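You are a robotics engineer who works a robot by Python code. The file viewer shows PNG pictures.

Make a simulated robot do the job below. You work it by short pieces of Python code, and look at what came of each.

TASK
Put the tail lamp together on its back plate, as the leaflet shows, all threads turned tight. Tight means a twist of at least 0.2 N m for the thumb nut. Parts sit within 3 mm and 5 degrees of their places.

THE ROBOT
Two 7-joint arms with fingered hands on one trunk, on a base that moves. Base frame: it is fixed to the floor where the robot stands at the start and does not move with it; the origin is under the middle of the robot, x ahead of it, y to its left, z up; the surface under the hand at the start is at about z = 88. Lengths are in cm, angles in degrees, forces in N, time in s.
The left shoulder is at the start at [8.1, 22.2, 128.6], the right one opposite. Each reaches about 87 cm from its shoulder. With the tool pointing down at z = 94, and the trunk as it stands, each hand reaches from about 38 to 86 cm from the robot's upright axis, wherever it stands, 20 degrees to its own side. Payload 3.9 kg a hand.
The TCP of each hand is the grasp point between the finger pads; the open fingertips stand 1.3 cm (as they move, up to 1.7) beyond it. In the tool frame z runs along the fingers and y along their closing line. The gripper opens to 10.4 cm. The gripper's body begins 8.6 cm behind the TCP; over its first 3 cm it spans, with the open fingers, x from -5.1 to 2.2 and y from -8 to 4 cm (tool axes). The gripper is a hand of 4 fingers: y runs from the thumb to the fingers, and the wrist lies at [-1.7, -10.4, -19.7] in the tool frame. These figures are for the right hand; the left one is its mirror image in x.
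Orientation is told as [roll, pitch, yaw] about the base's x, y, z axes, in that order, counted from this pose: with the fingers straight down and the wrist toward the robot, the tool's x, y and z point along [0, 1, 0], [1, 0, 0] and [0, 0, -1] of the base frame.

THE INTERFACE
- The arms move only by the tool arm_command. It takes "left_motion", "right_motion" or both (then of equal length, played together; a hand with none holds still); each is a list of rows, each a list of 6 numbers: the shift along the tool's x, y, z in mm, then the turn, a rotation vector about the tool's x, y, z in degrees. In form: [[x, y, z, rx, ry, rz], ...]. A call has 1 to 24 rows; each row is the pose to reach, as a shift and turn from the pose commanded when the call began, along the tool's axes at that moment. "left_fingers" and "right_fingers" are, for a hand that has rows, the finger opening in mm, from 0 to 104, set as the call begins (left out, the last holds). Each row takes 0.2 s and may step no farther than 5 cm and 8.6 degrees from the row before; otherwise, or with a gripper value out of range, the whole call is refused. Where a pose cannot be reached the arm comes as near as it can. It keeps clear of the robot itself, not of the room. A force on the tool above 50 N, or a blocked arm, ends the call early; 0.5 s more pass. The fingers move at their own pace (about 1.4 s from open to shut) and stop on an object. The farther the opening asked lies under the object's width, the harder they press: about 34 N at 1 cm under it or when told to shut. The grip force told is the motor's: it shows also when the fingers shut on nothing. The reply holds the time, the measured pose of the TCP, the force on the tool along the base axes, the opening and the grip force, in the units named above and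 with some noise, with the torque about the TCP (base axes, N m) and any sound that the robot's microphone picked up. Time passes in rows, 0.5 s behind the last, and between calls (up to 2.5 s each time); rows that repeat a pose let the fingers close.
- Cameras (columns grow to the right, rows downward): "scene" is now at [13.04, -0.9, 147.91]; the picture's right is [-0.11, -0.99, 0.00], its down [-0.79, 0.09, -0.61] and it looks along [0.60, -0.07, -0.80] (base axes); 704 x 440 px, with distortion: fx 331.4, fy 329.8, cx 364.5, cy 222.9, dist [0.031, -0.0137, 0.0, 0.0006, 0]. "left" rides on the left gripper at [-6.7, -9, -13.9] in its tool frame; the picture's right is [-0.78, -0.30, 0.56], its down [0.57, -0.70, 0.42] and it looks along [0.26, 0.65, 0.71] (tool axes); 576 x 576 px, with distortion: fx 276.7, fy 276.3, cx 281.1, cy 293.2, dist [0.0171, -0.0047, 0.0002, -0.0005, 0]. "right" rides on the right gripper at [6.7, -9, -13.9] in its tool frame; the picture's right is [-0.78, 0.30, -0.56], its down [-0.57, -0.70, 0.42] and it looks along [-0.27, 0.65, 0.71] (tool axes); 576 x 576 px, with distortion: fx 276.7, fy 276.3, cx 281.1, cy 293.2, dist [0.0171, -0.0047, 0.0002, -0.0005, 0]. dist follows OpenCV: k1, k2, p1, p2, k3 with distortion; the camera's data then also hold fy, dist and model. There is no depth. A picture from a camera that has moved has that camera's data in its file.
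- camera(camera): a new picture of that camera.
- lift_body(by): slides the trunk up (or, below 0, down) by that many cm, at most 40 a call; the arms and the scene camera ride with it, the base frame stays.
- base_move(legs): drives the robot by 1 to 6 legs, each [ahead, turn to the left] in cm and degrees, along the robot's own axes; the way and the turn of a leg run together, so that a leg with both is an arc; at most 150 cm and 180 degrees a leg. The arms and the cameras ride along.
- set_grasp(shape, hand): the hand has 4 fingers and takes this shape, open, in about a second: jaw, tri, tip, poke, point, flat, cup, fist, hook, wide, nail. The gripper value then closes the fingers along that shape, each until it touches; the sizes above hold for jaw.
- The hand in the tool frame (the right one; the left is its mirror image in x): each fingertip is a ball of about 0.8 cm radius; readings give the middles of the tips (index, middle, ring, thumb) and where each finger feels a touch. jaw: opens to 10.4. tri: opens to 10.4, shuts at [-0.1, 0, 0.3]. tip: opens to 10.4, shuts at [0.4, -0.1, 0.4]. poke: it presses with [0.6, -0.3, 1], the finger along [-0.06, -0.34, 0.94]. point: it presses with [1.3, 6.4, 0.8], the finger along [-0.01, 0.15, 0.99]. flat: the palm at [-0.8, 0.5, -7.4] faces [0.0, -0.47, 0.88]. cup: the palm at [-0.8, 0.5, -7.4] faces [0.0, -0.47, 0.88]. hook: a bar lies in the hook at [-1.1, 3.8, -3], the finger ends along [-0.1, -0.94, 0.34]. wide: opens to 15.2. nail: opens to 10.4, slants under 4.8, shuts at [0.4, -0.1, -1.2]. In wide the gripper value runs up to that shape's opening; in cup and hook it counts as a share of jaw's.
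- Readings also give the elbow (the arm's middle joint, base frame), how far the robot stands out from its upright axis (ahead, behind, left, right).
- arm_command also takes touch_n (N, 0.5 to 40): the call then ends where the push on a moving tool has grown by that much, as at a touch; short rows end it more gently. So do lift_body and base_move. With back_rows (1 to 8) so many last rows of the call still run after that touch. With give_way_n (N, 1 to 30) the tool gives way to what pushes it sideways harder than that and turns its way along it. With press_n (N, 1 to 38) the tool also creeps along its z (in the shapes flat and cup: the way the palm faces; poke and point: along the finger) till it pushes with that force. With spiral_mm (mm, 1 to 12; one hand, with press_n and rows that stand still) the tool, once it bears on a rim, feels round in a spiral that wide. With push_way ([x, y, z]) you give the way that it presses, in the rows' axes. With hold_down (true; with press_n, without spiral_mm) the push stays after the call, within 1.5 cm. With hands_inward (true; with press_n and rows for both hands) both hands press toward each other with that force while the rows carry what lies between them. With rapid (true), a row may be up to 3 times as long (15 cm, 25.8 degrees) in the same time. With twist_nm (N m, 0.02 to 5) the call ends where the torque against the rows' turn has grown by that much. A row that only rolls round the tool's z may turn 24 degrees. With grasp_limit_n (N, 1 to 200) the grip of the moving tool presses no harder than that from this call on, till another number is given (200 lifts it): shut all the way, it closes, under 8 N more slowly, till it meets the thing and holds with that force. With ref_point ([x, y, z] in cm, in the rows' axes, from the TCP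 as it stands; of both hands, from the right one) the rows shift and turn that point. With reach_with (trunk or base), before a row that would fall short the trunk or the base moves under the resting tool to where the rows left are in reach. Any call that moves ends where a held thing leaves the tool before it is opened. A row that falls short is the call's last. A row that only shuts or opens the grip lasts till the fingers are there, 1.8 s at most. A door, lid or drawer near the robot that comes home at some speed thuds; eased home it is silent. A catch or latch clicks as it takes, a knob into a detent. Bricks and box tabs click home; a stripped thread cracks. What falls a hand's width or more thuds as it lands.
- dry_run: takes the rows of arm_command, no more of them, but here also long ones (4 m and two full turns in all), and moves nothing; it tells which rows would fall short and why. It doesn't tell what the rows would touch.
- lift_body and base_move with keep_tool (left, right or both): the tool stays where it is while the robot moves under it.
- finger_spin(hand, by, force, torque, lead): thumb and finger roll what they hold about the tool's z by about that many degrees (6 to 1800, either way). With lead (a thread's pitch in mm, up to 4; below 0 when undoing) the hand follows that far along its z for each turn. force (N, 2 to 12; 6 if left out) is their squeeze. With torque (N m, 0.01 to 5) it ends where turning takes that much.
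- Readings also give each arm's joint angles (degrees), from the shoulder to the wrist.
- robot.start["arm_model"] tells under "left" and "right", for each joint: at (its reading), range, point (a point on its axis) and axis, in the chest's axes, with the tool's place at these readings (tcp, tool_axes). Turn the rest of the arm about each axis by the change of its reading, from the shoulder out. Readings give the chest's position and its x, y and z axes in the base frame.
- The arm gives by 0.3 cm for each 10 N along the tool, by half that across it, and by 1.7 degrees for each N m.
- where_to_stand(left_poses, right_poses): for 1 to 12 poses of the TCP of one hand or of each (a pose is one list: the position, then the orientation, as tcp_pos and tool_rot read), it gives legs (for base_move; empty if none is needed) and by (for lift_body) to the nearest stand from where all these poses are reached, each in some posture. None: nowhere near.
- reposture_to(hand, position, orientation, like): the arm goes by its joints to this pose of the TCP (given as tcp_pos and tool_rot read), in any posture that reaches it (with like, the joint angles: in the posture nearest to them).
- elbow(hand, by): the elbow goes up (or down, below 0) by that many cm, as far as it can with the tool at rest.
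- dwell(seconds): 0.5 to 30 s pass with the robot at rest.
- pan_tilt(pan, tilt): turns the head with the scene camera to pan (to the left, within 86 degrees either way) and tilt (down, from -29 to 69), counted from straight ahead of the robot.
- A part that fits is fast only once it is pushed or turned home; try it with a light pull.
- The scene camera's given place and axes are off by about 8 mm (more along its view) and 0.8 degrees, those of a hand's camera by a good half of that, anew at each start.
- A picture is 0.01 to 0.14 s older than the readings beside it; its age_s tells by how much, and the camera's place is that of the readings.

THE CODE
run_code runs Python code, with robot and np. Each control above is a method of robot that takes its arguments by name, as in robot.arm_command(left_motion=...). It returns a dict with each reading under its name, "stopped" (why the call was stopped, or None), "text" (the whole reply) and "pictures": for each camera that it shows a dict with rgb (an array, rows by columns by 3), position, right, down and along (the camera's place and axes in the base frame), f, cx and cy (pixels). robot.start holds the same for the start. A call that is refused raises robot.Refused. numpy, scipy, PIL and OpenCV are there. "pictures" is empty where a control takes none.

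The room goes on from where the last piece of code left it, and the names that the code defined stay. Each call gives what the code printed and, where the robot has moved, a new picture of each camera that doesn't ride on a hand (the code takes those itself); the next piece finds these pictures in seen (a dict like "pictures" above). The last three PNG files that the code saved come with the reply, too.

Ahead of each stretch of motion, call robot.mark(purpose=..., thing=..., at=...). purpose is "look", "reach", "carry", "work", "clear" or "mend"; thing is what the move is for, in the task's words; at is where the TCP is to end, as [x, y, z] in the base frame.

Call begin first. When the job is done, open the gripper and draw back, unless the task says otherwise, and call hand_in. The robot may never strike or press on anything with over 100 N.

Request:
begin()

```text
The code runs in /workdir/runs/start0.
clock: 0.0
left_tcp_pos: [52.9, 29.35, 121.77]
left_tool_rot: [0.1, 0.0, 0.1]
left_wrist_force: [0.2, -0.1, 0.8]
left_ft_torque: [-0.01, -0.03, 0.0]
left_finger_gap: 10.37
left_gripper_force: 0.1
left_shape: jaw
left_fingertips: [[-1.13, 5.93, 0.36], [1.06, 5.99, 0.39], [3.53, 6.02, 0.06], [0.0, -6.04, 0.07]]
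left_joint angles: [32.7, 41.6, 4.1, 126.3, 43.2, -115.0, 29.9]
left_elbow: [24.77, 39.78, 112.62]
right_tcp_pos: [47.9, -15.83, 111.45]
right_tool_rot: [0.0, 0.0, 0.0]
right_wrist_force: [-0.2, 0.1, -0.1]
right_ft_torque: [0.0, -0.01, -0.01]
right_finger_gap: 10.38
right_gripper_force: 0.1
right_shape: jaw
right_fingertips: [[1.17, 5.92, 0.33], [-1.13, 6.0, 0.45], [-3.47, 5.91, -0.01], [0.09, -5.99, 0.17]]
right_joint angles: [21.0, 22.7, -20.1, 138.1, 13.0, -114.6, 37.3]
right_elbow: [20.76, -31.39, 103.82]
trunk travel left (down, up): [-73.6, 20.4]
robot x, y, heading: [-0.11, 0.01, 0.0]
stands out: [60.8, 23.5, 47.6, 38.8]
chest position: [-0.02, 0.02, 128.27]
chest axes: [[1.0, 0.0, -0.0002], [0.0, 1.0, -0.0001], [0.0002, 0.0001, 1.0]]
head pan, tilt: [-6.5, 52.7]
at 0 s; pictures: scene
```

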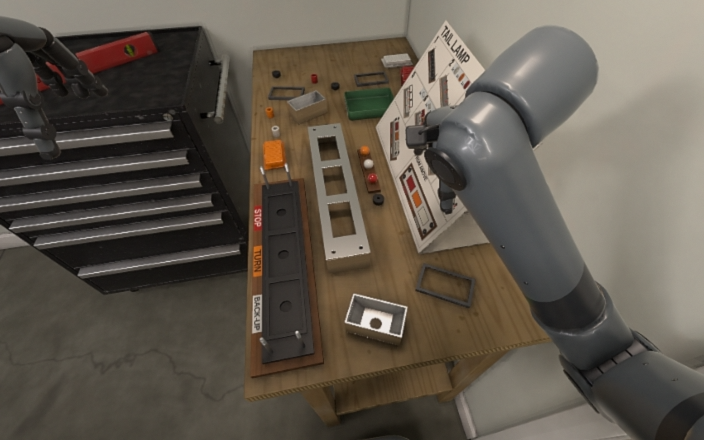

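```python
from PIL import Image
import cv2, json
st=robot.start
print(st.keys())
print(st['arm_model'])
def save(p,name,scale=1,crop=None):
    im=Image.fromarray(np.asarray(p['rgb']).astype(np.uint8))
    if crop: im=im.crop(crop)
    if scale!=1: im=im.resize((int(im.width*scale),int(im.height*scale)),Image.LANCZOS)
    im.save(name)
r=robot.camera(camera='scene'); ps=r['pictures']['scene']
print({k:v for k,v in ps.items() if k!='rgb'})
r=robot.camera(camera='right'); pr=r['pictures']['right']
r=robot.camera(camera='left'); pl=r['pictures']['left']
print({k:v for k,v in pr.items() if k!='rgb'})
save(ps,'s.png',3,(220,0,560,440)); save(pr,'r.png',2); save(pl,'l.png',2)
```

```text
dict_keys(['stopped', 'text', 'clock', 'left_tcp_pos', 'left_tool_rot', 'left_wrist_force', 'left_ft_torque', 'left_finger_gap', 'left_gripper_force', 'left_shape', 'left_fingertips', 'left_joint angles', 'left_elbow', 'right_tcp_pos', 'right_tool_rot', 'right_wrist_force', 'right_ft_torque', 'right_finger_gap', 'right_gripper_force', 'right_shape', 'right_fingertips', 'right_joint angles', 'right_elbow', 'trunk travel left (down, up)', 'robot x, y, heading', 'stands out', 'chest position', 'chest axes', 'head pan, tilt', 'pictures', 'arm_model'])
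{'left': {'at': [32.66, 41.6, 4.1, 126.32, 43.17, -115.04, 29.93], 'range': [[-66.0, 170.0], [-23.0, 147.0], [-147.0, 147.0], [2.0, 144.0], [-164.0, 164.0], [-115.0, 115.0], [-172.0, 172.0]], 'point': [[6.98, 15.35, 0.01], [8.09, 22.2, 0.32], [12.35, 27.59, -4.97], [24.75, 39.86, -15.66], [31.45, 36.24, -7.3], [42.54, 31.1, 13.33], [45.85, 31.1, 8.94]], 'axis': [[0.0, -0.9553, -0.2956], [0.8418, -0.1595, 0.5157], [-0.4915, -0.6214, 0.6101], [0.2828, -0.7765, -0.5631], [-0.3725, 0.4521, -0.8105], [-0.3985, -0.8666, -0.3003], [-0.6017, -0.0001, 0.7988]], 'slides': [False, False, False, False, False, False, False], 'tcp': [52.98, 29.42, -6.33], 'tool_axes': [[-0.0001, 1.0, 0.0], [1.0, 0.0001, -0.0002], [-0.0002, 0.0, -1.0]]}, 'right': {'at': [20.98, 22.69, -20.1, 138.11, 13.01, -114.57, 37.29], 'range': [[-66.0, 170.0], [-23.0, 147.0], [-147.0, 147.0], [2.0, 144.0], [-164.0, 164.0], [-115.0, 115.0], [-172.0, 172.0]], 'point': [[6.98, -15.36, 0.01], [7.71, -22.27, 0.14], [10.81, -25.45, -7.32], [20.67, -31.62, -24.15], [26.93, -25.41, -17.06], [37.5, -17.54, 2.97], [40.81, -17.54, -1.43]], 'axis': [[0.0, -0.9554, 0.2955], [-0.9336, -0.1058, -0.3423], [0.3566, -0.3661, -0.8595], [0.2885, -0.8319, 0.4741], [0.3278, 0.551, 0.7674], [0.4837, -0.7956, 0.3647], [0.6018, -0.0003, -0.7987]], 'slides': [False, False, False, False, False, False, False], 'tcp': [47.95, -15.86, -16.69], 'tool_axes': [[0.0003, 1.0, -0.0001], [1.0, -0.0003, 0.0], [0.0, -0.0001, -1.0]]}}
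{'position': array([ 13.04,  -0.9 , 147.91]), 'right': array([-1.139e-01, -9.935e-01,  1.000e-04]), 'down': array([-0.7907,  0.0906, -0.6055]), 'along': array([ 0.6015, -0.069 , -0.7959]), 'f': 331.4, 'cx': 364.5, 'cy': 222.9, 'fy': 329.8, 'dist': array([ 0.031 , -0.0137,  0.    ,  0.0006,  0.    ]), 'model': 'radial', 'age_s': 0.029}
{'position': array([ 39.01,  -9.17, 125.52]), 'right': array([ 0.2959, -0.7748,  0.5587]), 'down': array([-0.7012, -0.5733, -0.4238]), 'along': array([ 0.6487, -0.2664, -0.713 ]), 'f': 276.7, 'cx': 281.1, 'cy': 293.2, 'fy': 276.3, 'dist': array([ 0.0171, -0.0047,  0.0002, -0.0005,  0.    ]), 'model': 'radial', 'age_s': 0.033}
at 0 s; pictures: s.png, r.png, l.png
```

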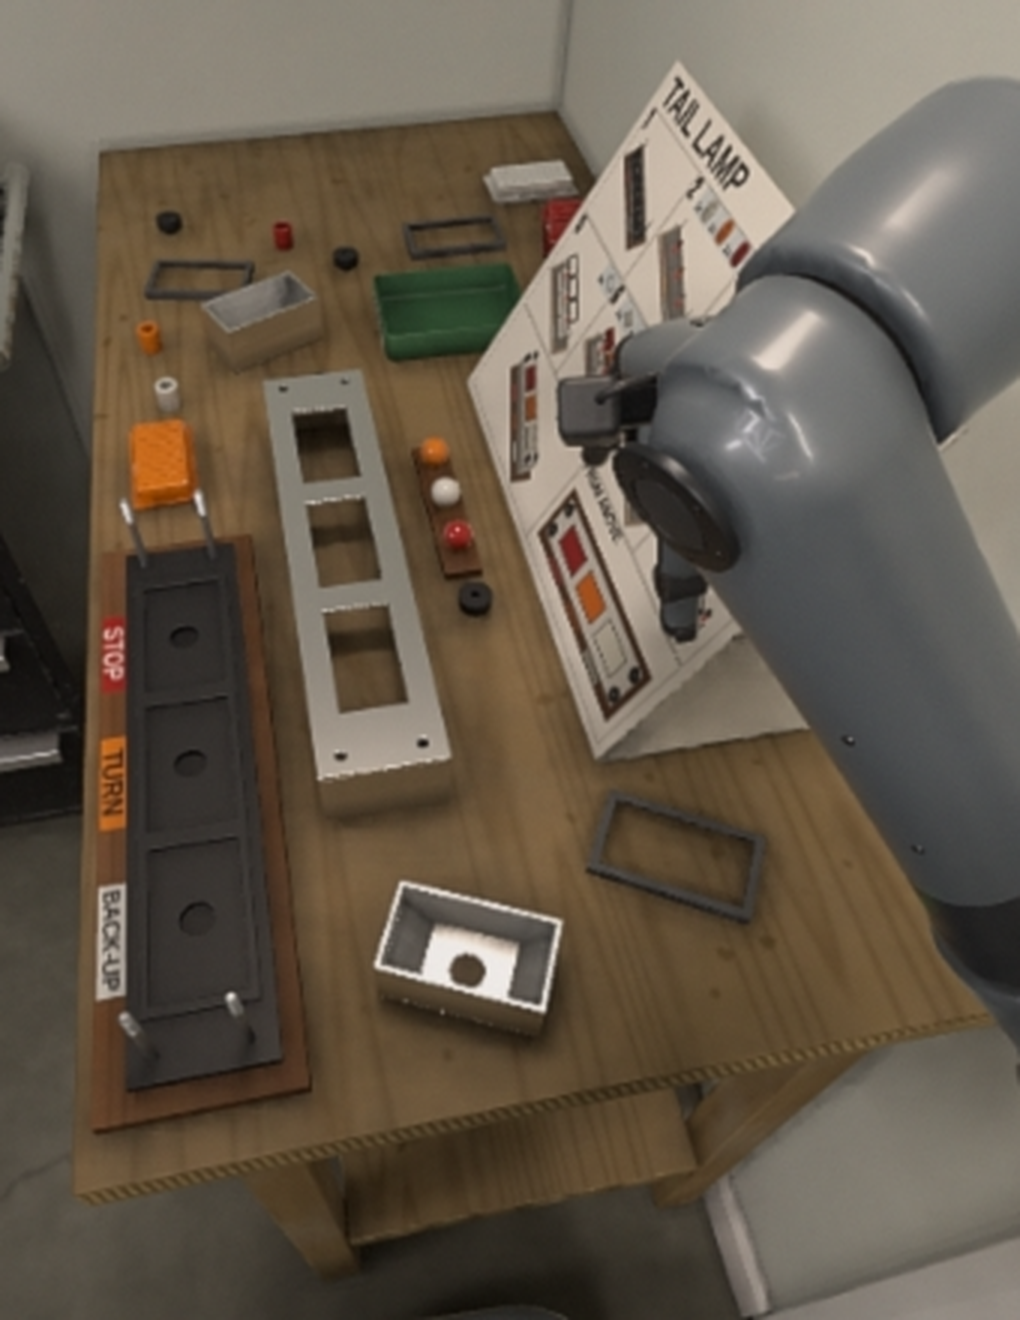

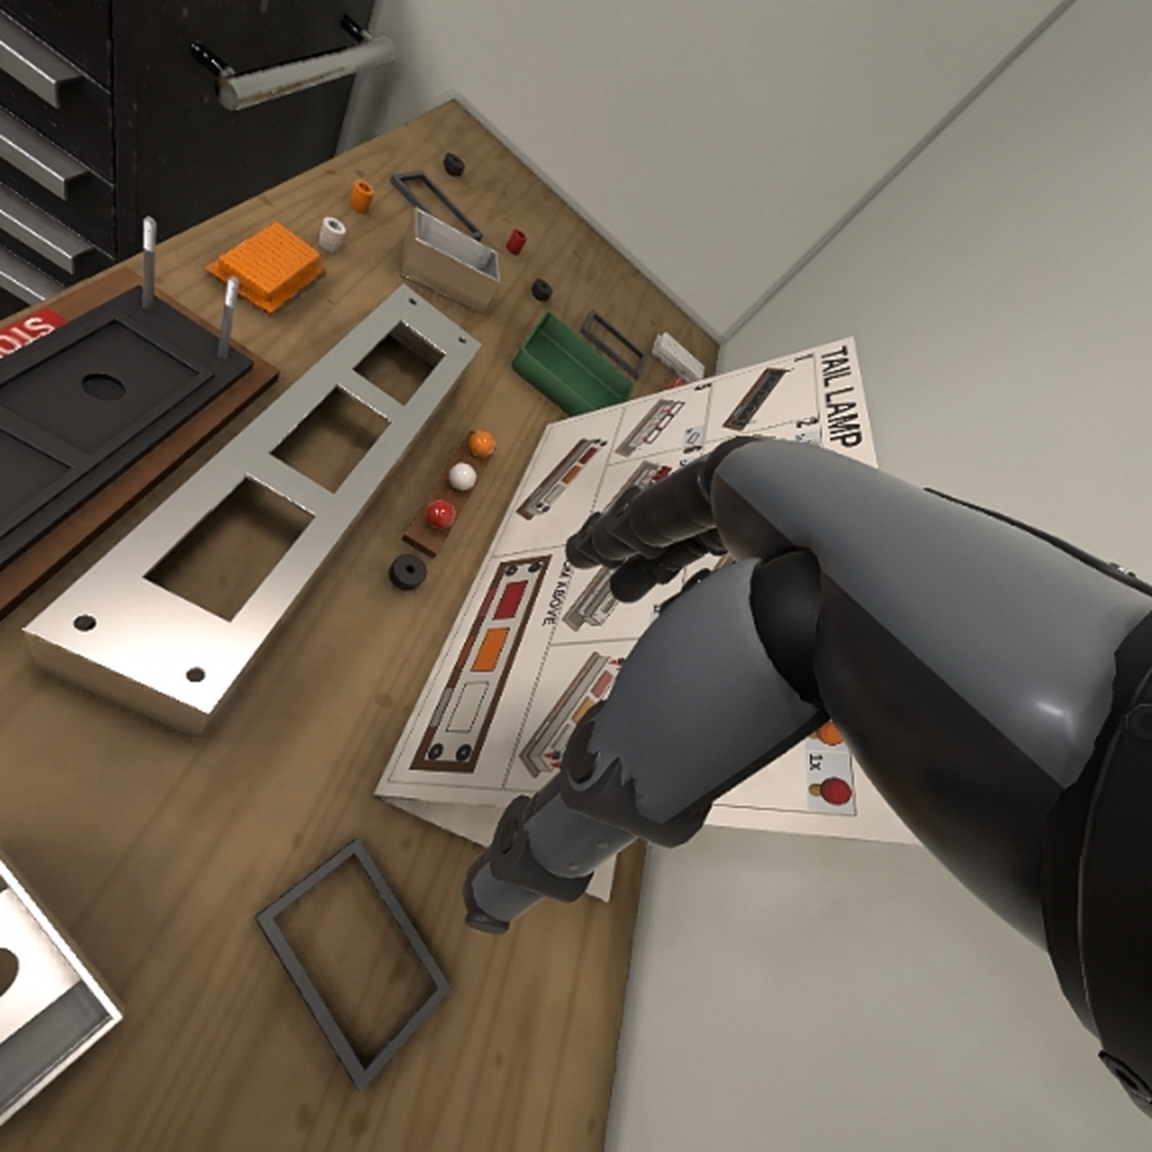

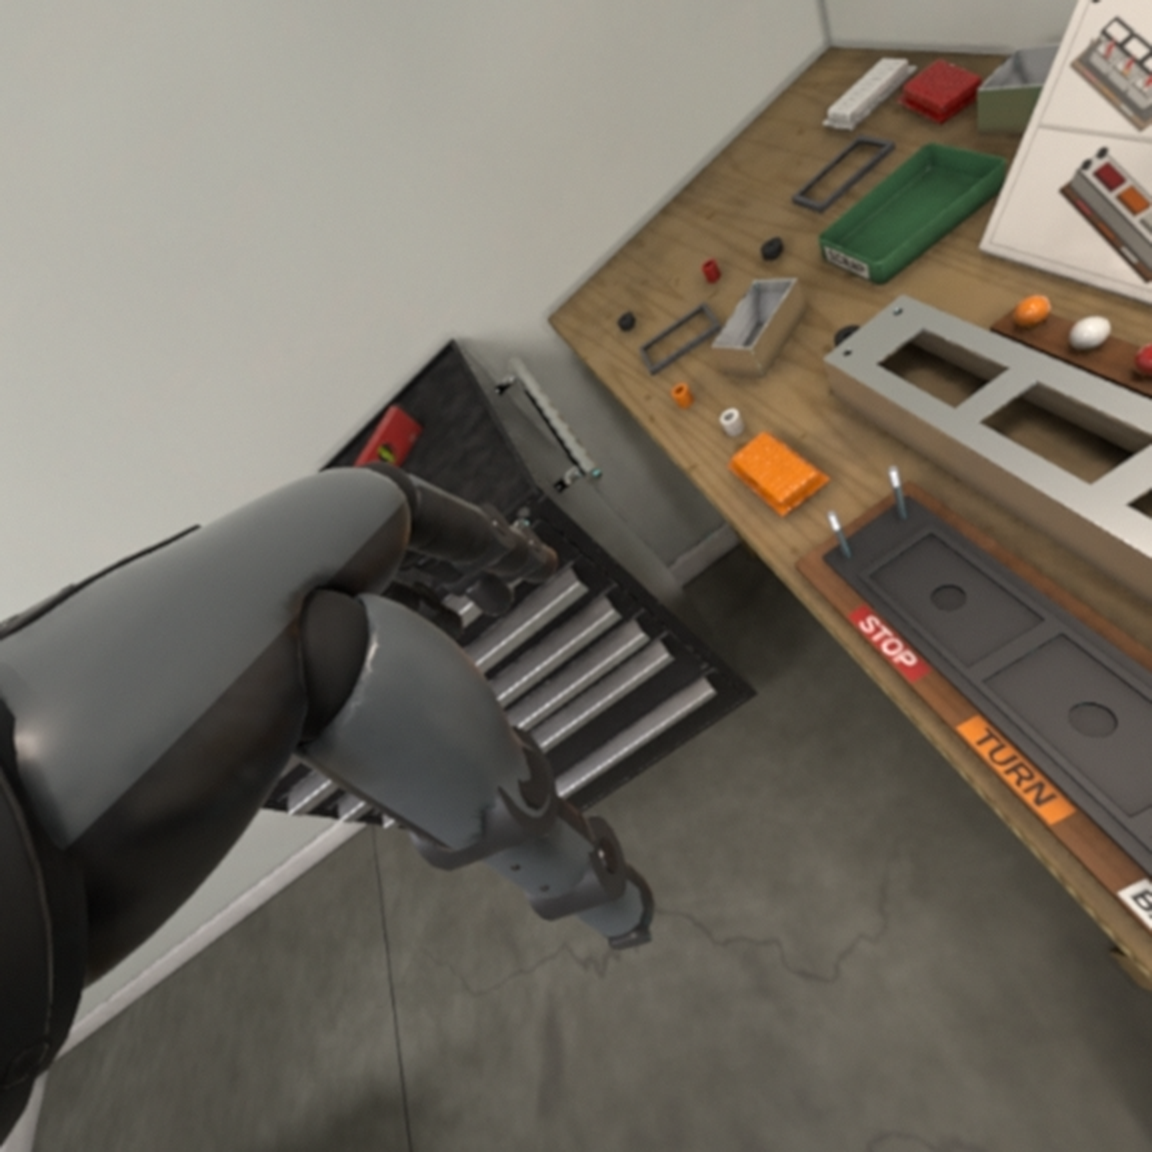

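```python
def K(p): return np.array([[p['f'],0,p['cx']],[0,p.get('fy',p['f']),p['cy']],[0,0,1.]])
def Rc(p):
    R=np.array([p['right'],p['down'],p['along']],float).T
    U,S,Vt=np.linalg.svd(R); return U@Vt
def ray(p,u,v):
    n=cv2.undistortPoints(np.array([[[u,v]]],float),K(p),np.array(p['dist'],float))[0,0]
    d=Rc(p)@np.array([n[0],n[1],1.]); return d/np.linalg.norm(d)
def onz(p,u,v,z):
    d=ray(p,u,v); o=np.array(p['position'],float); return o+d*(z-o[2])/d[2]
def proj(p,X):
    X=np.atleast_2d(np.array(X,float)); Y=(X-np.array(p['position']))@Rc(p)
    uv,_=cv2.projectPoints(Y,np.zeros(3),np.zeros(3),K(p),np.array(p['dist'],float)); return uv[:,0]
def tri(obs):
    A=np.zeros((3,3));b=np.zeros(3)
    for p,u,v in obs:
        d=ray(p,u,v);o=np.array(p['position'],float);M=np.eye(3)-np.outer(d,d);A+=M;b+=M@o
    X=np.linalg.solve(A,b)
    return X,[np.round(proj(p,X)[0]-[u,v],1) for p,u,v in obs]
np.set_printoptions(precision=2,suppress=True,linewidth=150)
def s3(u,v): return (220+(u+.5)/3-.5,(v+.5)/3-.5)
def h2(u,v): return ((u+.5)/2-.5,(v+.5)/2-.5)
for n,(u,v) in dict(tNL=(76,1195),tFL=(100,152),tFR=(557,110),tNR=(985,1015),plNL=(95,1132),plNR=(310,1090),plFR=(250,535),plFL=(104,553),
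   leafN=(597,760),leafF=(468,385),nut1=(169,225),nut2=(345,260),nut3=(475,602),gask=(677,856),white=(530,185),red=(560,230)).items():
    print(n,onz(ps,*s3(u,v),88))
print('chest foot', onz(ps,103,293,0),onz(ps,247,272,0))
print(tri([(ps,*s3(127,507)),(pr,*h2(149,220)),(pl,*h2(833,514))]))
print(tri([(ps,*s3(184,635)),(pr,*h2(103,386)),(pl,*h2(948,597))]))
print(tri([(ps,*s3(100,152)),(pr,*h2(453,98)),(pl,*h2(549,320))]))
print(tri([(ps,*s3(468,385)),(pr,*h2(549,424)),(pl,*h2(981,247))]))
print(tri([(ps,*s3(677,60)),(pr,*h2(853,337))]))
print('chest top corner',tri([(ps,203,27),(pl,*h2(455,340))]))
print('chest top front corner',tri([(ps,181,108),(pl,*h2(535,495))]))
save(ps,'s.png',2)
```

```text
tNL [25.22 17.04 88.  ]
tFL [143.46  25.87  88.  ]
tFR [148.38 -32.53  88.  ]
tNR [ 28.92 -35.57  88.  ]
plNL [28.27 16.33 88.  ]
plNR [29.08  4.4  88.  ]
plFR [74.34  7.73 88.  ]
plFL [73.57 19.73 88.  ]
leafN [ 49.   -16.59  88.  ]
leafF [ 92.46 -13.26  88.  ]
nut1 [125.26  16.67  88.  ]
nut2 [115.83  -2.79  88.  ]
nut3 [ 64.73 -10.09  88.  ]
gask [ 41.06 -20.24  88.  ]
white [129.61 -25.73  88.  ]
red [119.22 -27.38  88.  ]
chest foot [ 97.08 115.12   0.  ] [100.63  48.43   0.  ]
(array([69.73, 14.91, 96.2 ]), [array([3.2, 0.3]), array([-4.6, -2.9]), array([-2.2, -0.1])])
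(array([62.41, 11.86, 89.34]), [array([3., 1.]), array([-4.4, -3.3]), array([-2.1, -0.7])])
(array([140.67,  24.13,  88.13]), [array([4.1, 3.1]), array([-0.8, -4.1]), array([-2.1,  0.1])])
(array([ 90.69, -13.44,  88.8 ]), [array([1.5, 1.4]), array([-1.9, -1.5]), array([-0.6, -2.3])])
(array([ 98.35, -30.68, 113.33]), [array([1.5, 0.4]), array([-1. , -1.7])])
chest top corner (array([128.53,  35.95, 101.88]), [array([0.4, 2.1]), array([-1.2, -1.7])])
chest top front corner (array([ 87.85,  34.51, 101.16]), [array([ 0.2, -0.5]), array([0.1, 0.6])])
at 0 s; pictures: s.png
```

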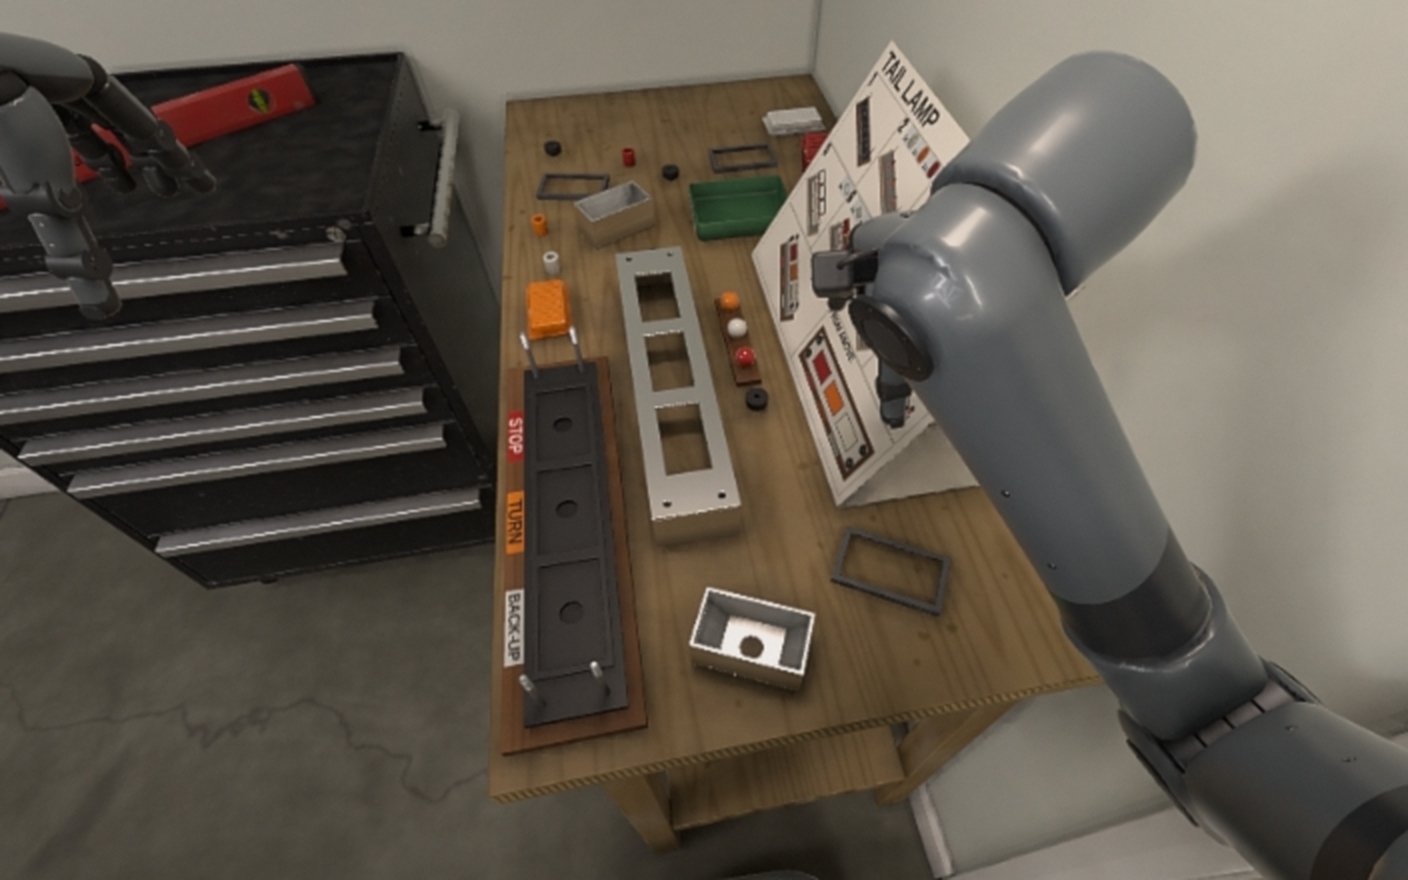

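```python
robot.mark(purpose='look',thing='floor in front of the table',at=[47.9,-15.8,111.5])
r=robot.pan_tilt(pan=65,tilt=50)
print(r['text'])
ps1=r['pictures'].get('scene')
```

```text
clock: 1.8
left_tcp_pos: [52.9, 29.35, 121.77]
left_tool_rot: [0.1, 0.0, 0.1]
left_wrist_force: [-0.4, -0.2, -0.2]
left_ft_torque: [0.02, 0.0, 0.02]
left_finger_gap: 10.37
left_gripper_force: 0.0
left_shape: jaw
left_fingertips: [[-1.13, 5.93, 0.36], [1.06, 5.99, 0.39], [3.53, 6.02, 0.06], [0.0, -6.04, 0.07]]
left_joint angles: [32.7, 41.6, 4.1, 126.3, 43.2, -115.0, 29.9]
left_elbow: [24.77, 39.78, 112.62]
right_tcp_pos: [47.9, -15.83, 111.45]
right_tool_rot: [0.0, 0.0, 0.0]
right_wrist_force: [-0.1, -0.3, 0.3]
right_ft_torque: [-0.01, 0.0, -0.02]
right_finger_gap: 10.38
right_gripper_force: 0.0
right_shape: jaw
right_fingertips: [[1.17, 5.92, 0.33], [-1.13, 6.0, 0.45], [-3.47, 5.91, -0.01], [0.09, -5.99, 0.17]]
right_joint angles: [21.0, 22.7, -20.1, 138.1, 13.0, -114.6, 37.3]
right_elbow: [20.76, -31.39, 103.82]
trunk travel left (down, up): [-73.6, 20.4]
robot x, y, heading: [-0.11, 0.01, 0.0]
stands out: [60.8, 23.5, 47.6, 38.8]
chest position: [-0.02, 0.02, 128.27]
chest axes: [[1.0, 0.0, -0.0002], [0.0, 1.0, -0.0001], [0.0002, 0.0001, 1.0]]
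head pan, tilt: [65.0, 50.0]
at 2 s; pictures: scene
```

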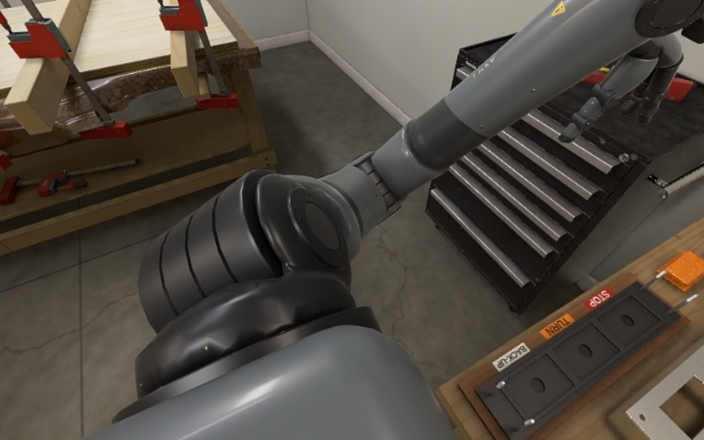

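```python
ps1=seen['scene']
print({k:v for k,v in ps1.items() if k!='rgb'})
save(ps1,'s.png',2)
for n,(u,v,z) in dict(benchfoot=(276,176,0),benchtopcorner=(260,50,88),benchtop2=(0,95,88),beam=(30,133,88),beam2=(186,96,88),clamp=(130,135,78),clamp2=(238,105,78),wheel=(513,309,0),wheel2=(437,226,0),corner=(308,40,0),tNL=(436,388,88),chestfront=(517,304,8),chestfront2=(426,208,8)).items():
    print(n,onz(ps1,u,v,z))
print(tri([(ps1,650,160),(ps,181,108)]))
```

```text
{'position': array([  8.56,   7.61, 148.3 ]), 'right': array([ 0.91, -0.42, -0.  ]), 'down': array([-0.32, -0.69, -0.64]), 'along': array([ 0.27,  0.58, -0.77]), 'f': 331.4, 'cx': 364.5, 'cy': 222.9, 'fy': 329.8, 'dist': array([ 0.03, -0.01,  0.  ,  0.  ,  0.  ]), 'model': 'radial', 'age_s': 0.02}
benchfoot [ 25.21 182.05   0.  ]
benchtopcorner [ 30.34 157.71  88.  ]
benchtop2 [-59.48 158.85  88.  ]
beam [-46.58 128.38  88.  ]
beam2 [ -1.73 131.71  88.  ]
clamp [-24.12 132.6   78.  ]
clamp2 [ 14.11 136.95  78.  ]
wheel [102.46  41.82   0.  ]
wheel2 [ 98.13 100.58   0.  ]
corner [114.93 380.04   0.  ]
tNL [25.48 15.81 88.  ]
chestfront [100.71  41.14   8.  ]
chestfront2 [ 94.98 109.61   8.  ]
(array([ 78.59,  30.22, 107.02]), [array([-0.6,  0.8]), array([-0.4, -0.8])])
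at 2 s; pictures: s.png
```

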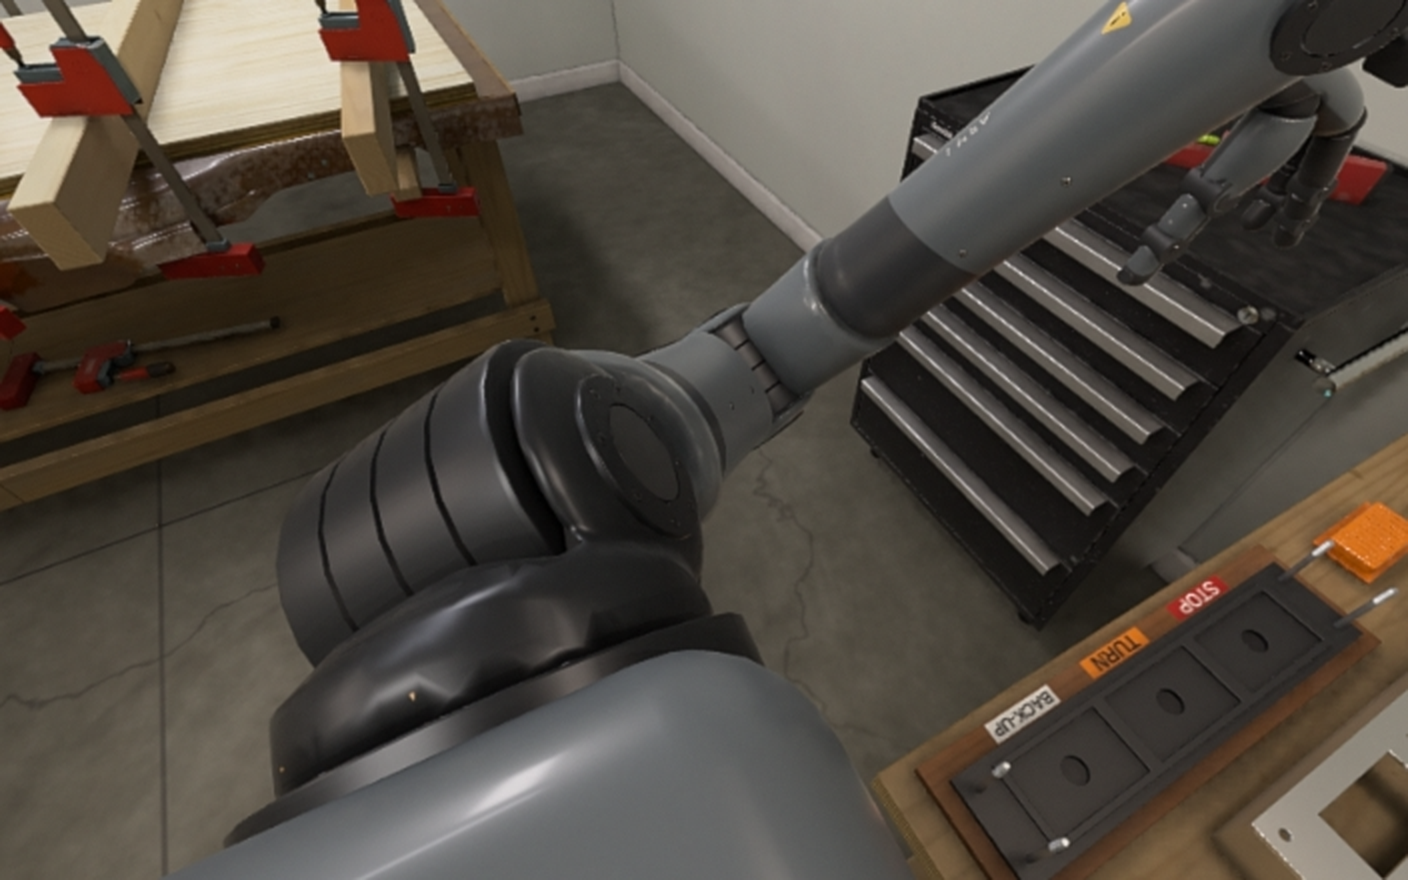

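```python
import time
from scipy.spatial.transform import Rotation as Rot
from scipy.optimize import least_squares
print('leg foot',onz(ps,330,422,0),onz(ps,447,398,0),'base arc',[onz(ps,372,436,z) for z in (20,30,40)])
for (p,u,v) in [(ps,181,108),(ps1,651,161)]:
    d=ray(p,u,v);o=np.array(p['position'])
    print([o+d*(x-o[0])/d[0] for x in (96,100)])
print(tri([(ps,223,120),(pr,*h2(228,93)),(pl,*h2(597,474))]), 'handle near end')
print(tri([(ps,225,56),(pr,*h2(392,48)),(pl,*h2(517,362))]), 'handle far end')
AM=robot.start['arm_model']
R0=np.array([[0,1,0],[1,0,0],[0,0,-1.]]).T
def Rof(rpy): return Rot.from_euler('xyz',rpy,degrees=True).as_matrix()@R0
def rpyof(R): return Rot.from_matrix(R@R0.T).as_euler('xyz',degrees=True)
def fk(h,q,pts=False):
    m=AM[h];R=np.eye(3);t=np.zeros(3);P=[]
    for i in range(7):
        a=np.array(m['axis'][i]);a=a/np.linalg.norm(a);p=np.array(m['point'][i])
        P.append(R@p+t)
        Ri=Rot.from_rotvec(a*np.radians(q[i]-m['at'][i])).as_matrix()
        t=R@(p-Ri@p)+t;R=R@Ri
    X=R@np.array(m['tcp'])+t;RR=R@np.array(m['tool_axes']).T
    return (X,RR,np.array(P)) if pts else (X,RR)
for h in ('left','right'):
    X,RR,P=fk(h,[0,0,0,2,0,0,0],True);print(h,X,P)
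save(pr,'r.png',4,(180,160,460,440))
save(pl,'l.png',4,(300,0,576,260))
```

```text
leg foot [30.97 10.32  0.  ] [ 33.94 -36.24   0.  ] base arc [array([23.13, -4.48, 20.  ]), array([22.34, -4.2 , 30.  ]), array([21.55, -3.92, 40.  ])]
[array([96.  , 38.48, 95.92]), array([100.  ,  40.38,  93.41])]
[array([96.  , 35.55, 96.91]), array([100.  ,  36.83,  94.56])]
(array([99.89, 30.17, 88.32]), [array([2.1, 1.5]), array([-0.7, -2.6]), array([-1.1,  0. ])]) handle near end
(array([136.16,  32.78,  88.76]), [array([5.8, 3. ]), array([-2.1, -5.1]), array([-2.7,  0.4])]) handle far end
left [  5.46  26.79 -85.16] [[  6.98  15.35   0.01]
 [  6.98  22.3    0.01]
 [  6.98  22.3   -8.66]
 [  9.96  22.3  -28.9 ]
 [  7.36  22.31 -39.91]
 [  8.17  28.47 -63.07]
 [  8.37  28.47 -68.56]]
right [  5.48 -26.77 -85.18] [[  6.98 -15.36   0.01]
 [  6.98 -22.31   0.01]
 [  6.98 -22.31  -8.67]
 [  9.96 -22.31 -28.91]
 [  7.36 -22.31 -39.92]
 [  8.18 -28.46 -63.08]
 [  8.37 -28.46 -68.58]]
at 2 s; pictures: r.png, l.png
```

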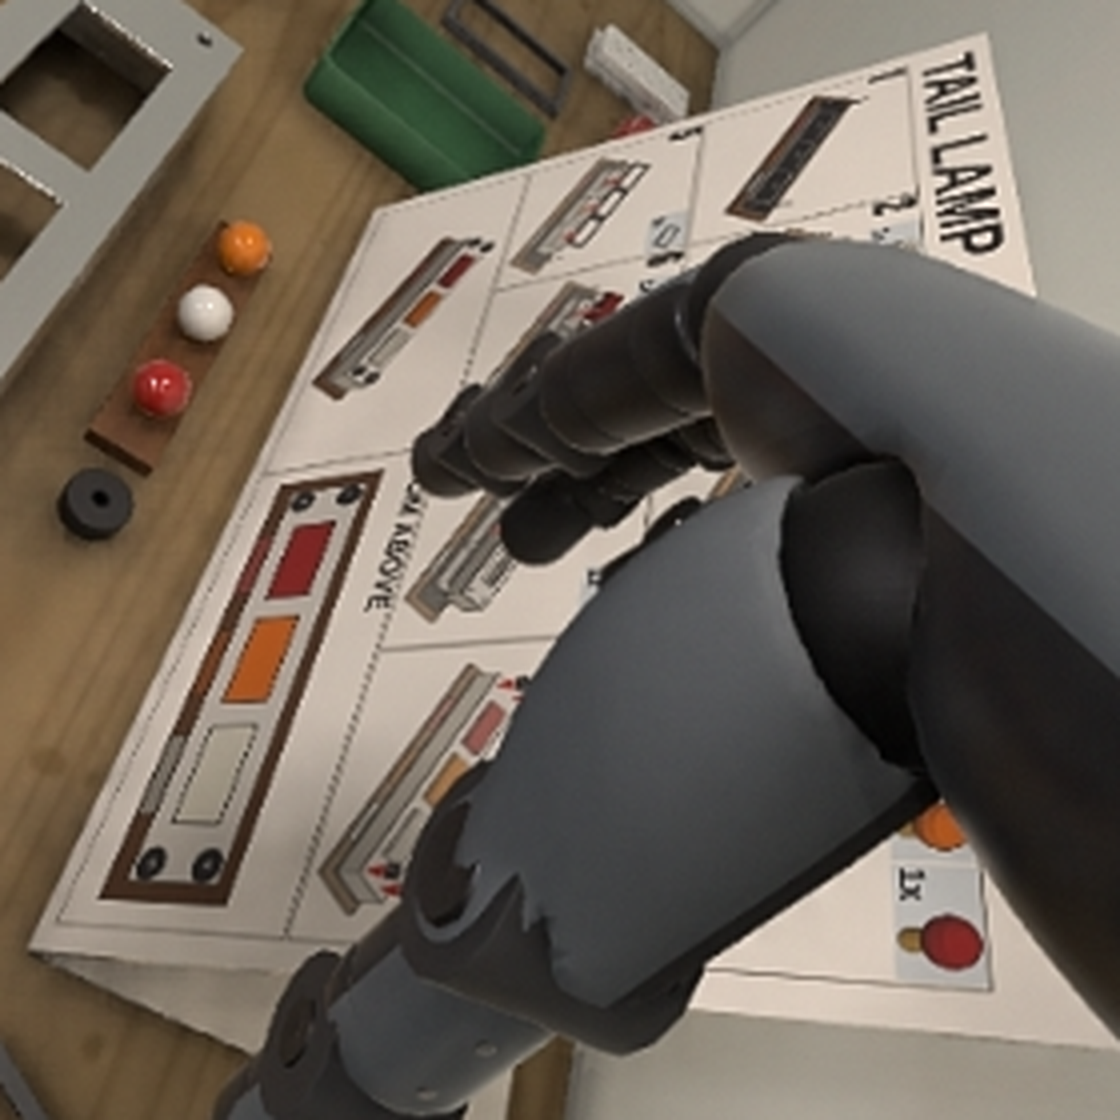

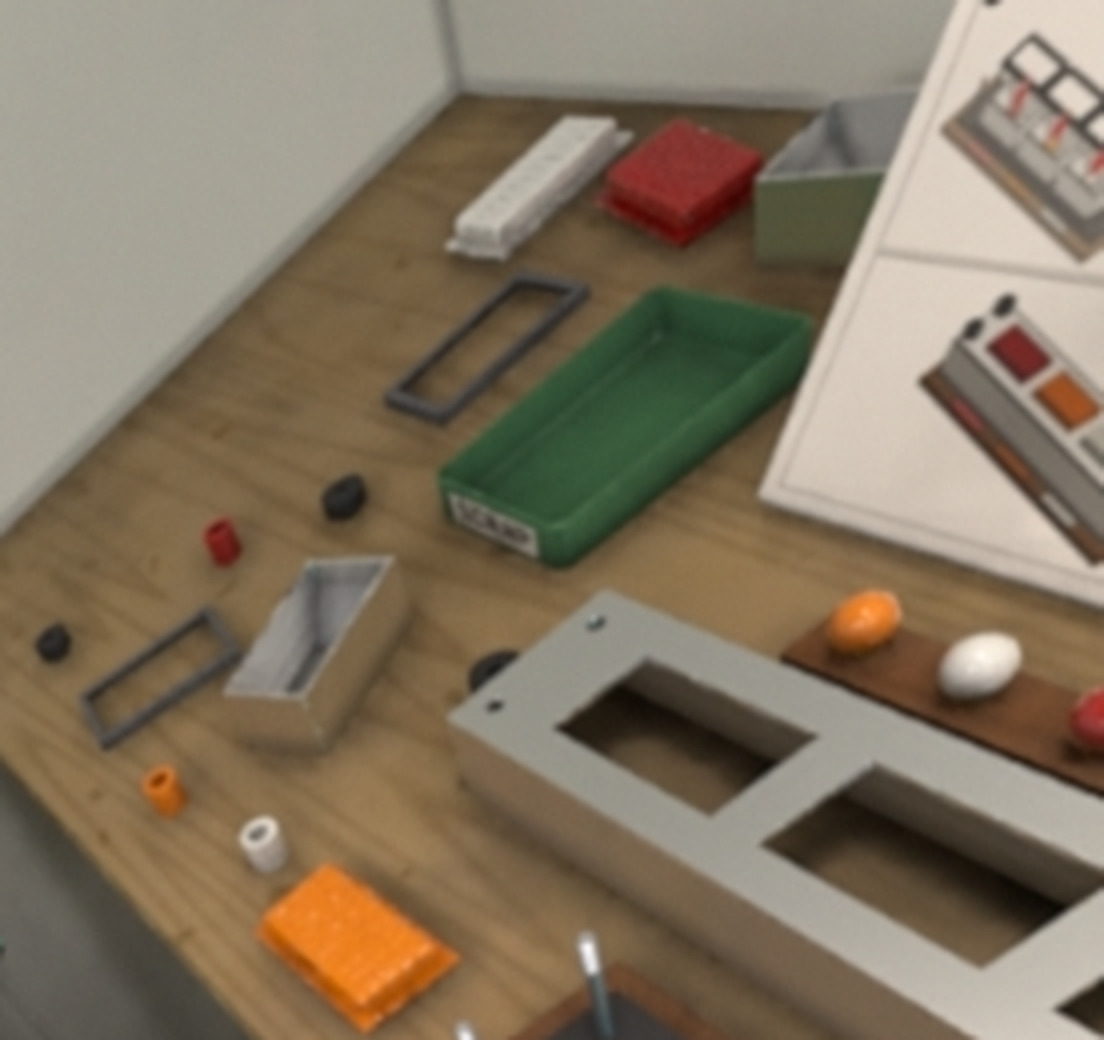

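```python
def show(r,h=None):
    ks=['clock','stopped','robot x, y, heading','chest position']
    print({k:(np.round(r[k],2).tolist() if isinstance(r[k],(list,np.ndarray,float)) else r[k]) for k in ks})
    for hh in ([h] if h else ['left','right']):
        print(hh,'pos',np.array(r[hh+'_tcp_pos']),'rot',np.array(r[hh+'_tool_rot']),'F',np.array(r[hh+'_wrist_force']),'T',np.array(r[hh+'_ft_torque']),'gap',r[hh+'_finger_gap'],'grip',r[hh+'_gripper_force'],'q',np.array(r[hh+'_joint angles']))
    known=('clock','left_','right_','trunk travel','robot x','stands out','chest ','head pan')
    for l in r['text'].split('\n'):
        if l and (not l.startswith(known) or 'touch' in l.split(':')[0] or 'mean' in l.split(':')[0]): print('  >',l)
robot.mark(purpose='reach',thing='front of the table with the back plate',at=[56,8,117])
r=robot.lift_body(by=6); show(r)
r=robot.base_move(legs=[[0,90],[30,0],[55,-90]]); show(r)
```

```text
{'clock': 3.1, 'stopped': None, 'robot x, y, heading': [-0.11, 0.01, 0.0], 'chest position': [-0.03, 0.1, 134.35]}
left pos [ 52.86  29.41 128.12] rot [0.1 0.  0.1] F [ 0.7 -1.  -0.1] T [ 0.01 -0.01  0.02] gap 10.37 grip 0.1 q [  32.6   41.5    4.2  126.4   43.  -115.1   29.9]
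right pos [ 47.94 -15.83 117.47] rot [0. 0. 0.] F [ 0.4  0.2 -0.1] T [ 0.04 -0.01  0.03] gap 10.38 grip 0.0 q [  20.9   22.7  -20.   138.1   13.  -114.5   37.2]
{'clock': 9.3, 'stopped': "stopped in leg 1: the robot was blocked (the scanner: something stands in the base's way); the commanded pose is now the measured one", 'robot x, y, heading': [-0.01, -0.02, 32.8], 'chest position': [-0.0, 0.1, 134.35]}
left pos [ 28.71  53.44 127.97] rot [ 0.   0.  32.6] F [ 0.7 -0.9  0.6] T [-0.01 -0.03  0.03] gap 10.37 grip 0.0 q [  32.7   41.5    4.1  126.2   43.1 -115.1   29.8]
right pos [ 48.89  12.54 117.54] rot [ 0.   0.  32.6] F [-0.3 -0.3  0.6] T [-0.04  0.01  0.03] gap 10.38 grip 0.1 q [  21.    22.6  -20.1  138.1   13.  -114.6   37.2]
  > stops so far: 1
  > stopped in leg 1: the robot was blocked (the scanner: something stands in the base's way); the commanded pose is now the measured one
at 9 s; pictures: scene
```

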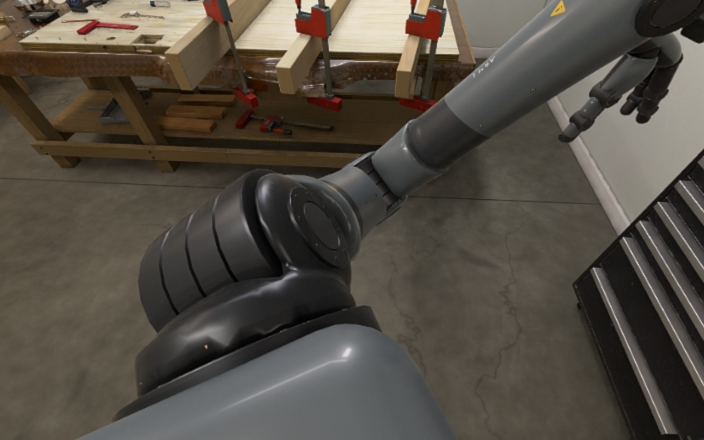

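```python
ps2=seen['scene']
print(r['text'])
robot.mark(purpose='look',thing='base and table leg',at=[48.9,12.5,117.5])
r=robot.pan_tilt(pan=-45,tilt=69)
ps3=robot.camera(camera='scene')['pictures']['scene']
pr3=robot.camera(camera='right')['pictures']['right']
save(ps3,'s.png',2); save(pr3,'r.png',2)
```

```text
clock: 9.3
left_tcp_pos: [28.71, 53.44, 127.97]
left_tool_rot: [0.0, 0.0, 32.6]
left_wrist_force: [0.7, -0.9, 0.6]
left_ft_torque: [-0.01, -0.03, 0.03]
left_finger_gap: 10.37
left_gripper_force: 0.0
left_shape: jaw
left_fingertips: [[-1.13, 5.93, 0.36], [1.06, 5.99, 0.39], [3.53, 6.02, 0.06], [0.0, -6.04, 0.07]]
left_joint angles: [32.7, 41.5, 4.1, 126.2, 43.1, -115.1, 29.8]
left_elbow: [-0.67, 47.07, 118.38]
right_tcp_pos: [48.89, 12.54, 117.54]
right_tool_rot: [0.0, 0.0, 32.6]
right_wrist_force: [-0.3, -0.3, 0.6]
right_ft_torque: [-0.04, 0.01, 0.03]
right_finger_gap: 10.38
right_gripper_force: 0.1
right_shape: jaw
right_fingertips: [[1.17, 5.92, 0.33], [-1.13, 6.0, 0.45], [-3.51, 5.96, 0.03], [0.09, -5.99, 0.17]]
right_joint angles: [21.0, 22.6, -20.1, 138.1, 13.0, -114.6, 37.2]
right_elbow: [34.76, -15.04, 109.93]
trunk travel left (down, up): [-79.6, 14.4]
robot x, y, heading: [-0.01, -0.02, 32.8]
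stands out: [60.8, 23.5, 47.5, 38.7]
chest position: [-0.0, 0.1, 134.35]
chest axes: [[0.8414, 0.5404, -0.0001], [-0.5404, 0.8414, 0.0], [0.0001, 0.0001, 1.0]]
head pan, tilt: [65.0, 50.0]
stops so far: 1
stopped in leg 1: the robot was blocked (the scanner: something stands in the base's way); the commanded pose is now the measured one
at 12 s; pictures: scene, s.png, r.png
```

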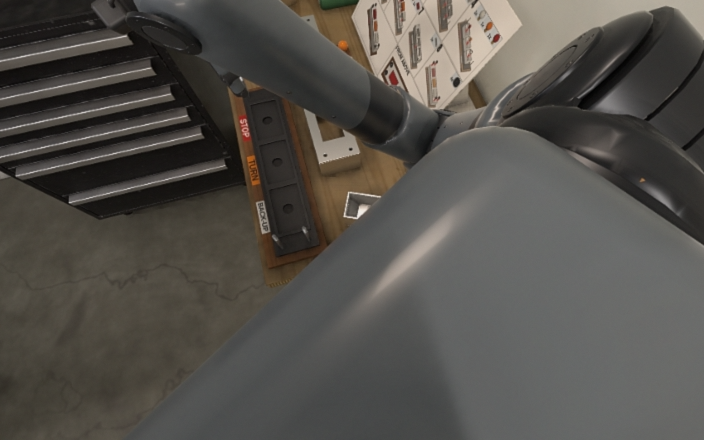

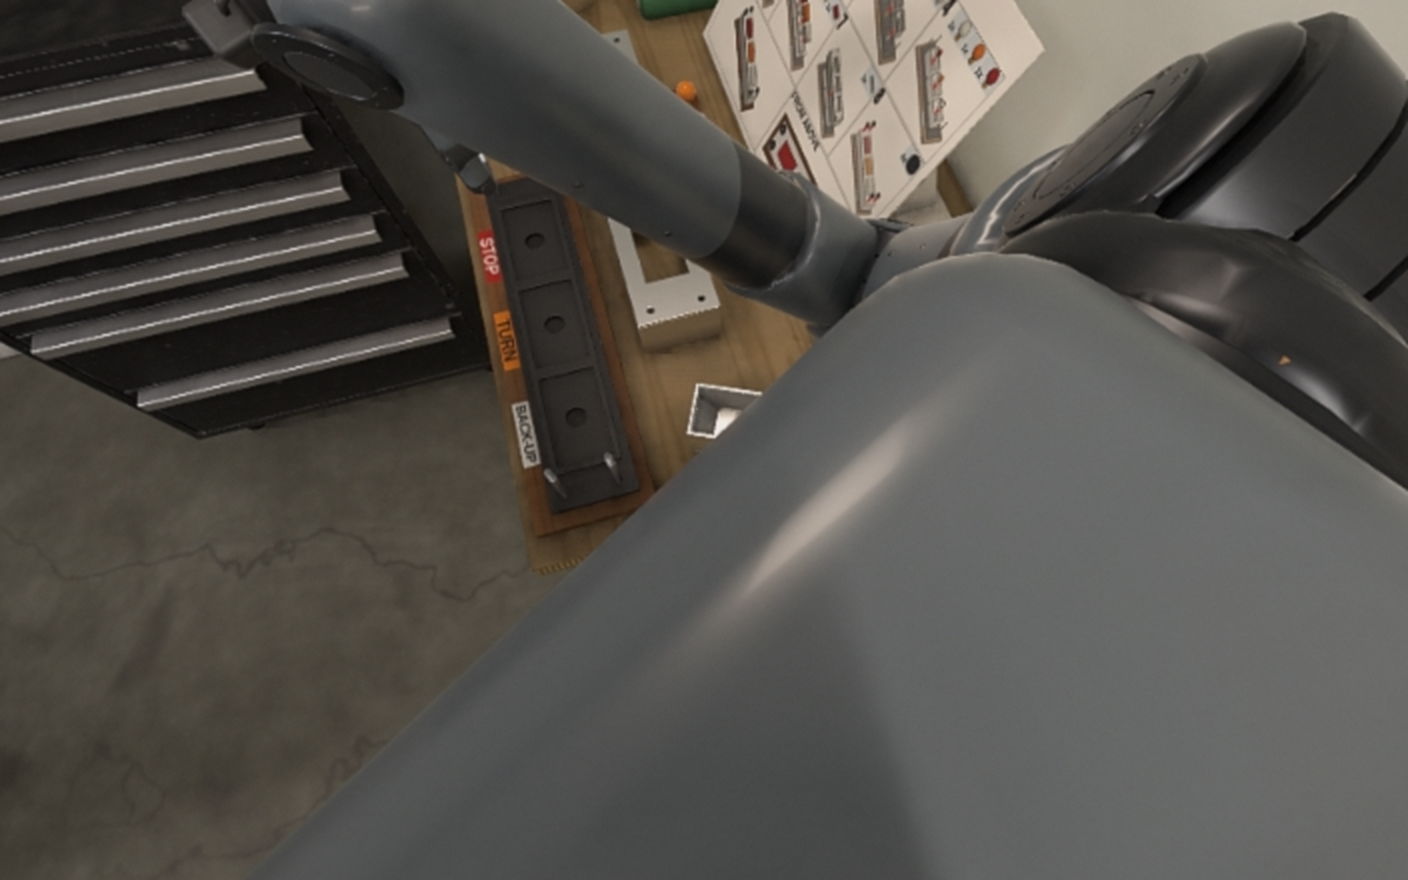

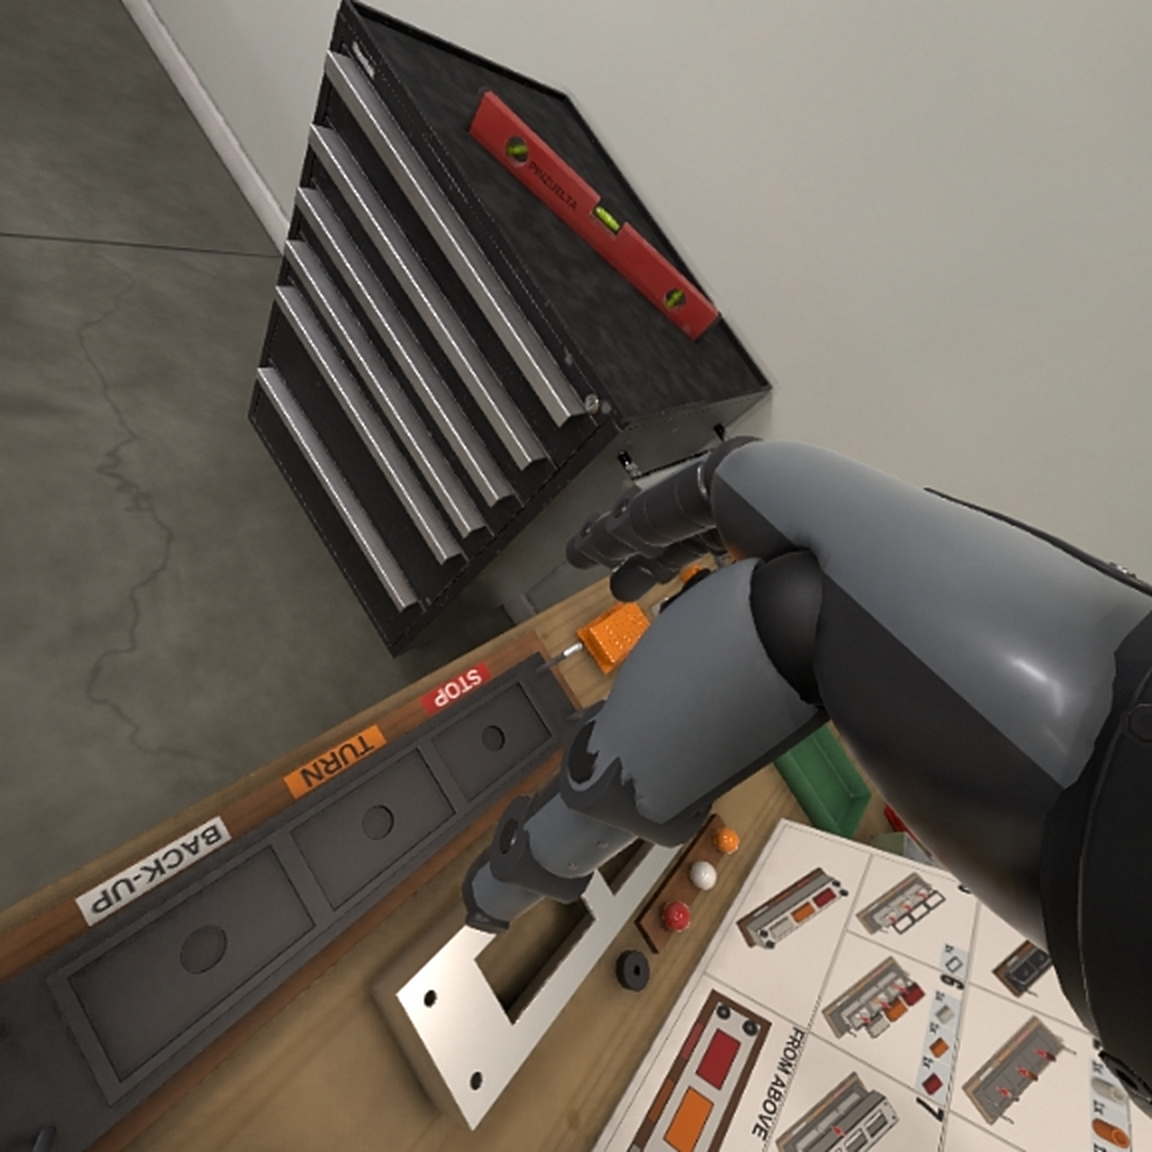

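```python
print('chest top front corner',tri([(ps,181,108),(pr3,*h2(620,428)),(ps1,651,161)]))
robot.mark(purpose='reach',thing='front of the table with the back plate',at=[52,6,117])
r=robot.pan_tilt(pan=6,tilt=50)
r=robot.base_move(legs=[[-8,0],[0,57],[35,0],[55,-90]]); show(r)
```

```text
chest top front corner (array([ 73.81,  27.92, 109.39]), [array([1.1, 2. ]), array([ 2.3, -7.2]), array([0.7, 4.3])])
{'clock': 23.1, 'stopped': None, 'robot x, y, heading': [28.62, 65.01, -0.2], 'chest position': [28.55, 64.95, 134.26]}
left pos [ 81.63  94.1  127.92] rot [ 0.   0.  -0.3] F [1.  0.8 0.2] T [0.01 0.01 0.01] gap 10.37 grip 0.0 q [  32.6   41.5    4.1  126.3   43.1 -115.    29.8]
right pos [ 76.33  48.94 117.56] rot [ 0.   0.  -0.3] F [ 0.2  0.7 -0.3] T [ 0.01 -0.01 -0.01] gap 10.37 grip 0.1 q [  21.    22.6  -20.   138.1   13.  -114.6   37.2]
  > stops so far: 1
  > cut short: leg 4
at 23 s; pictures: scene
```

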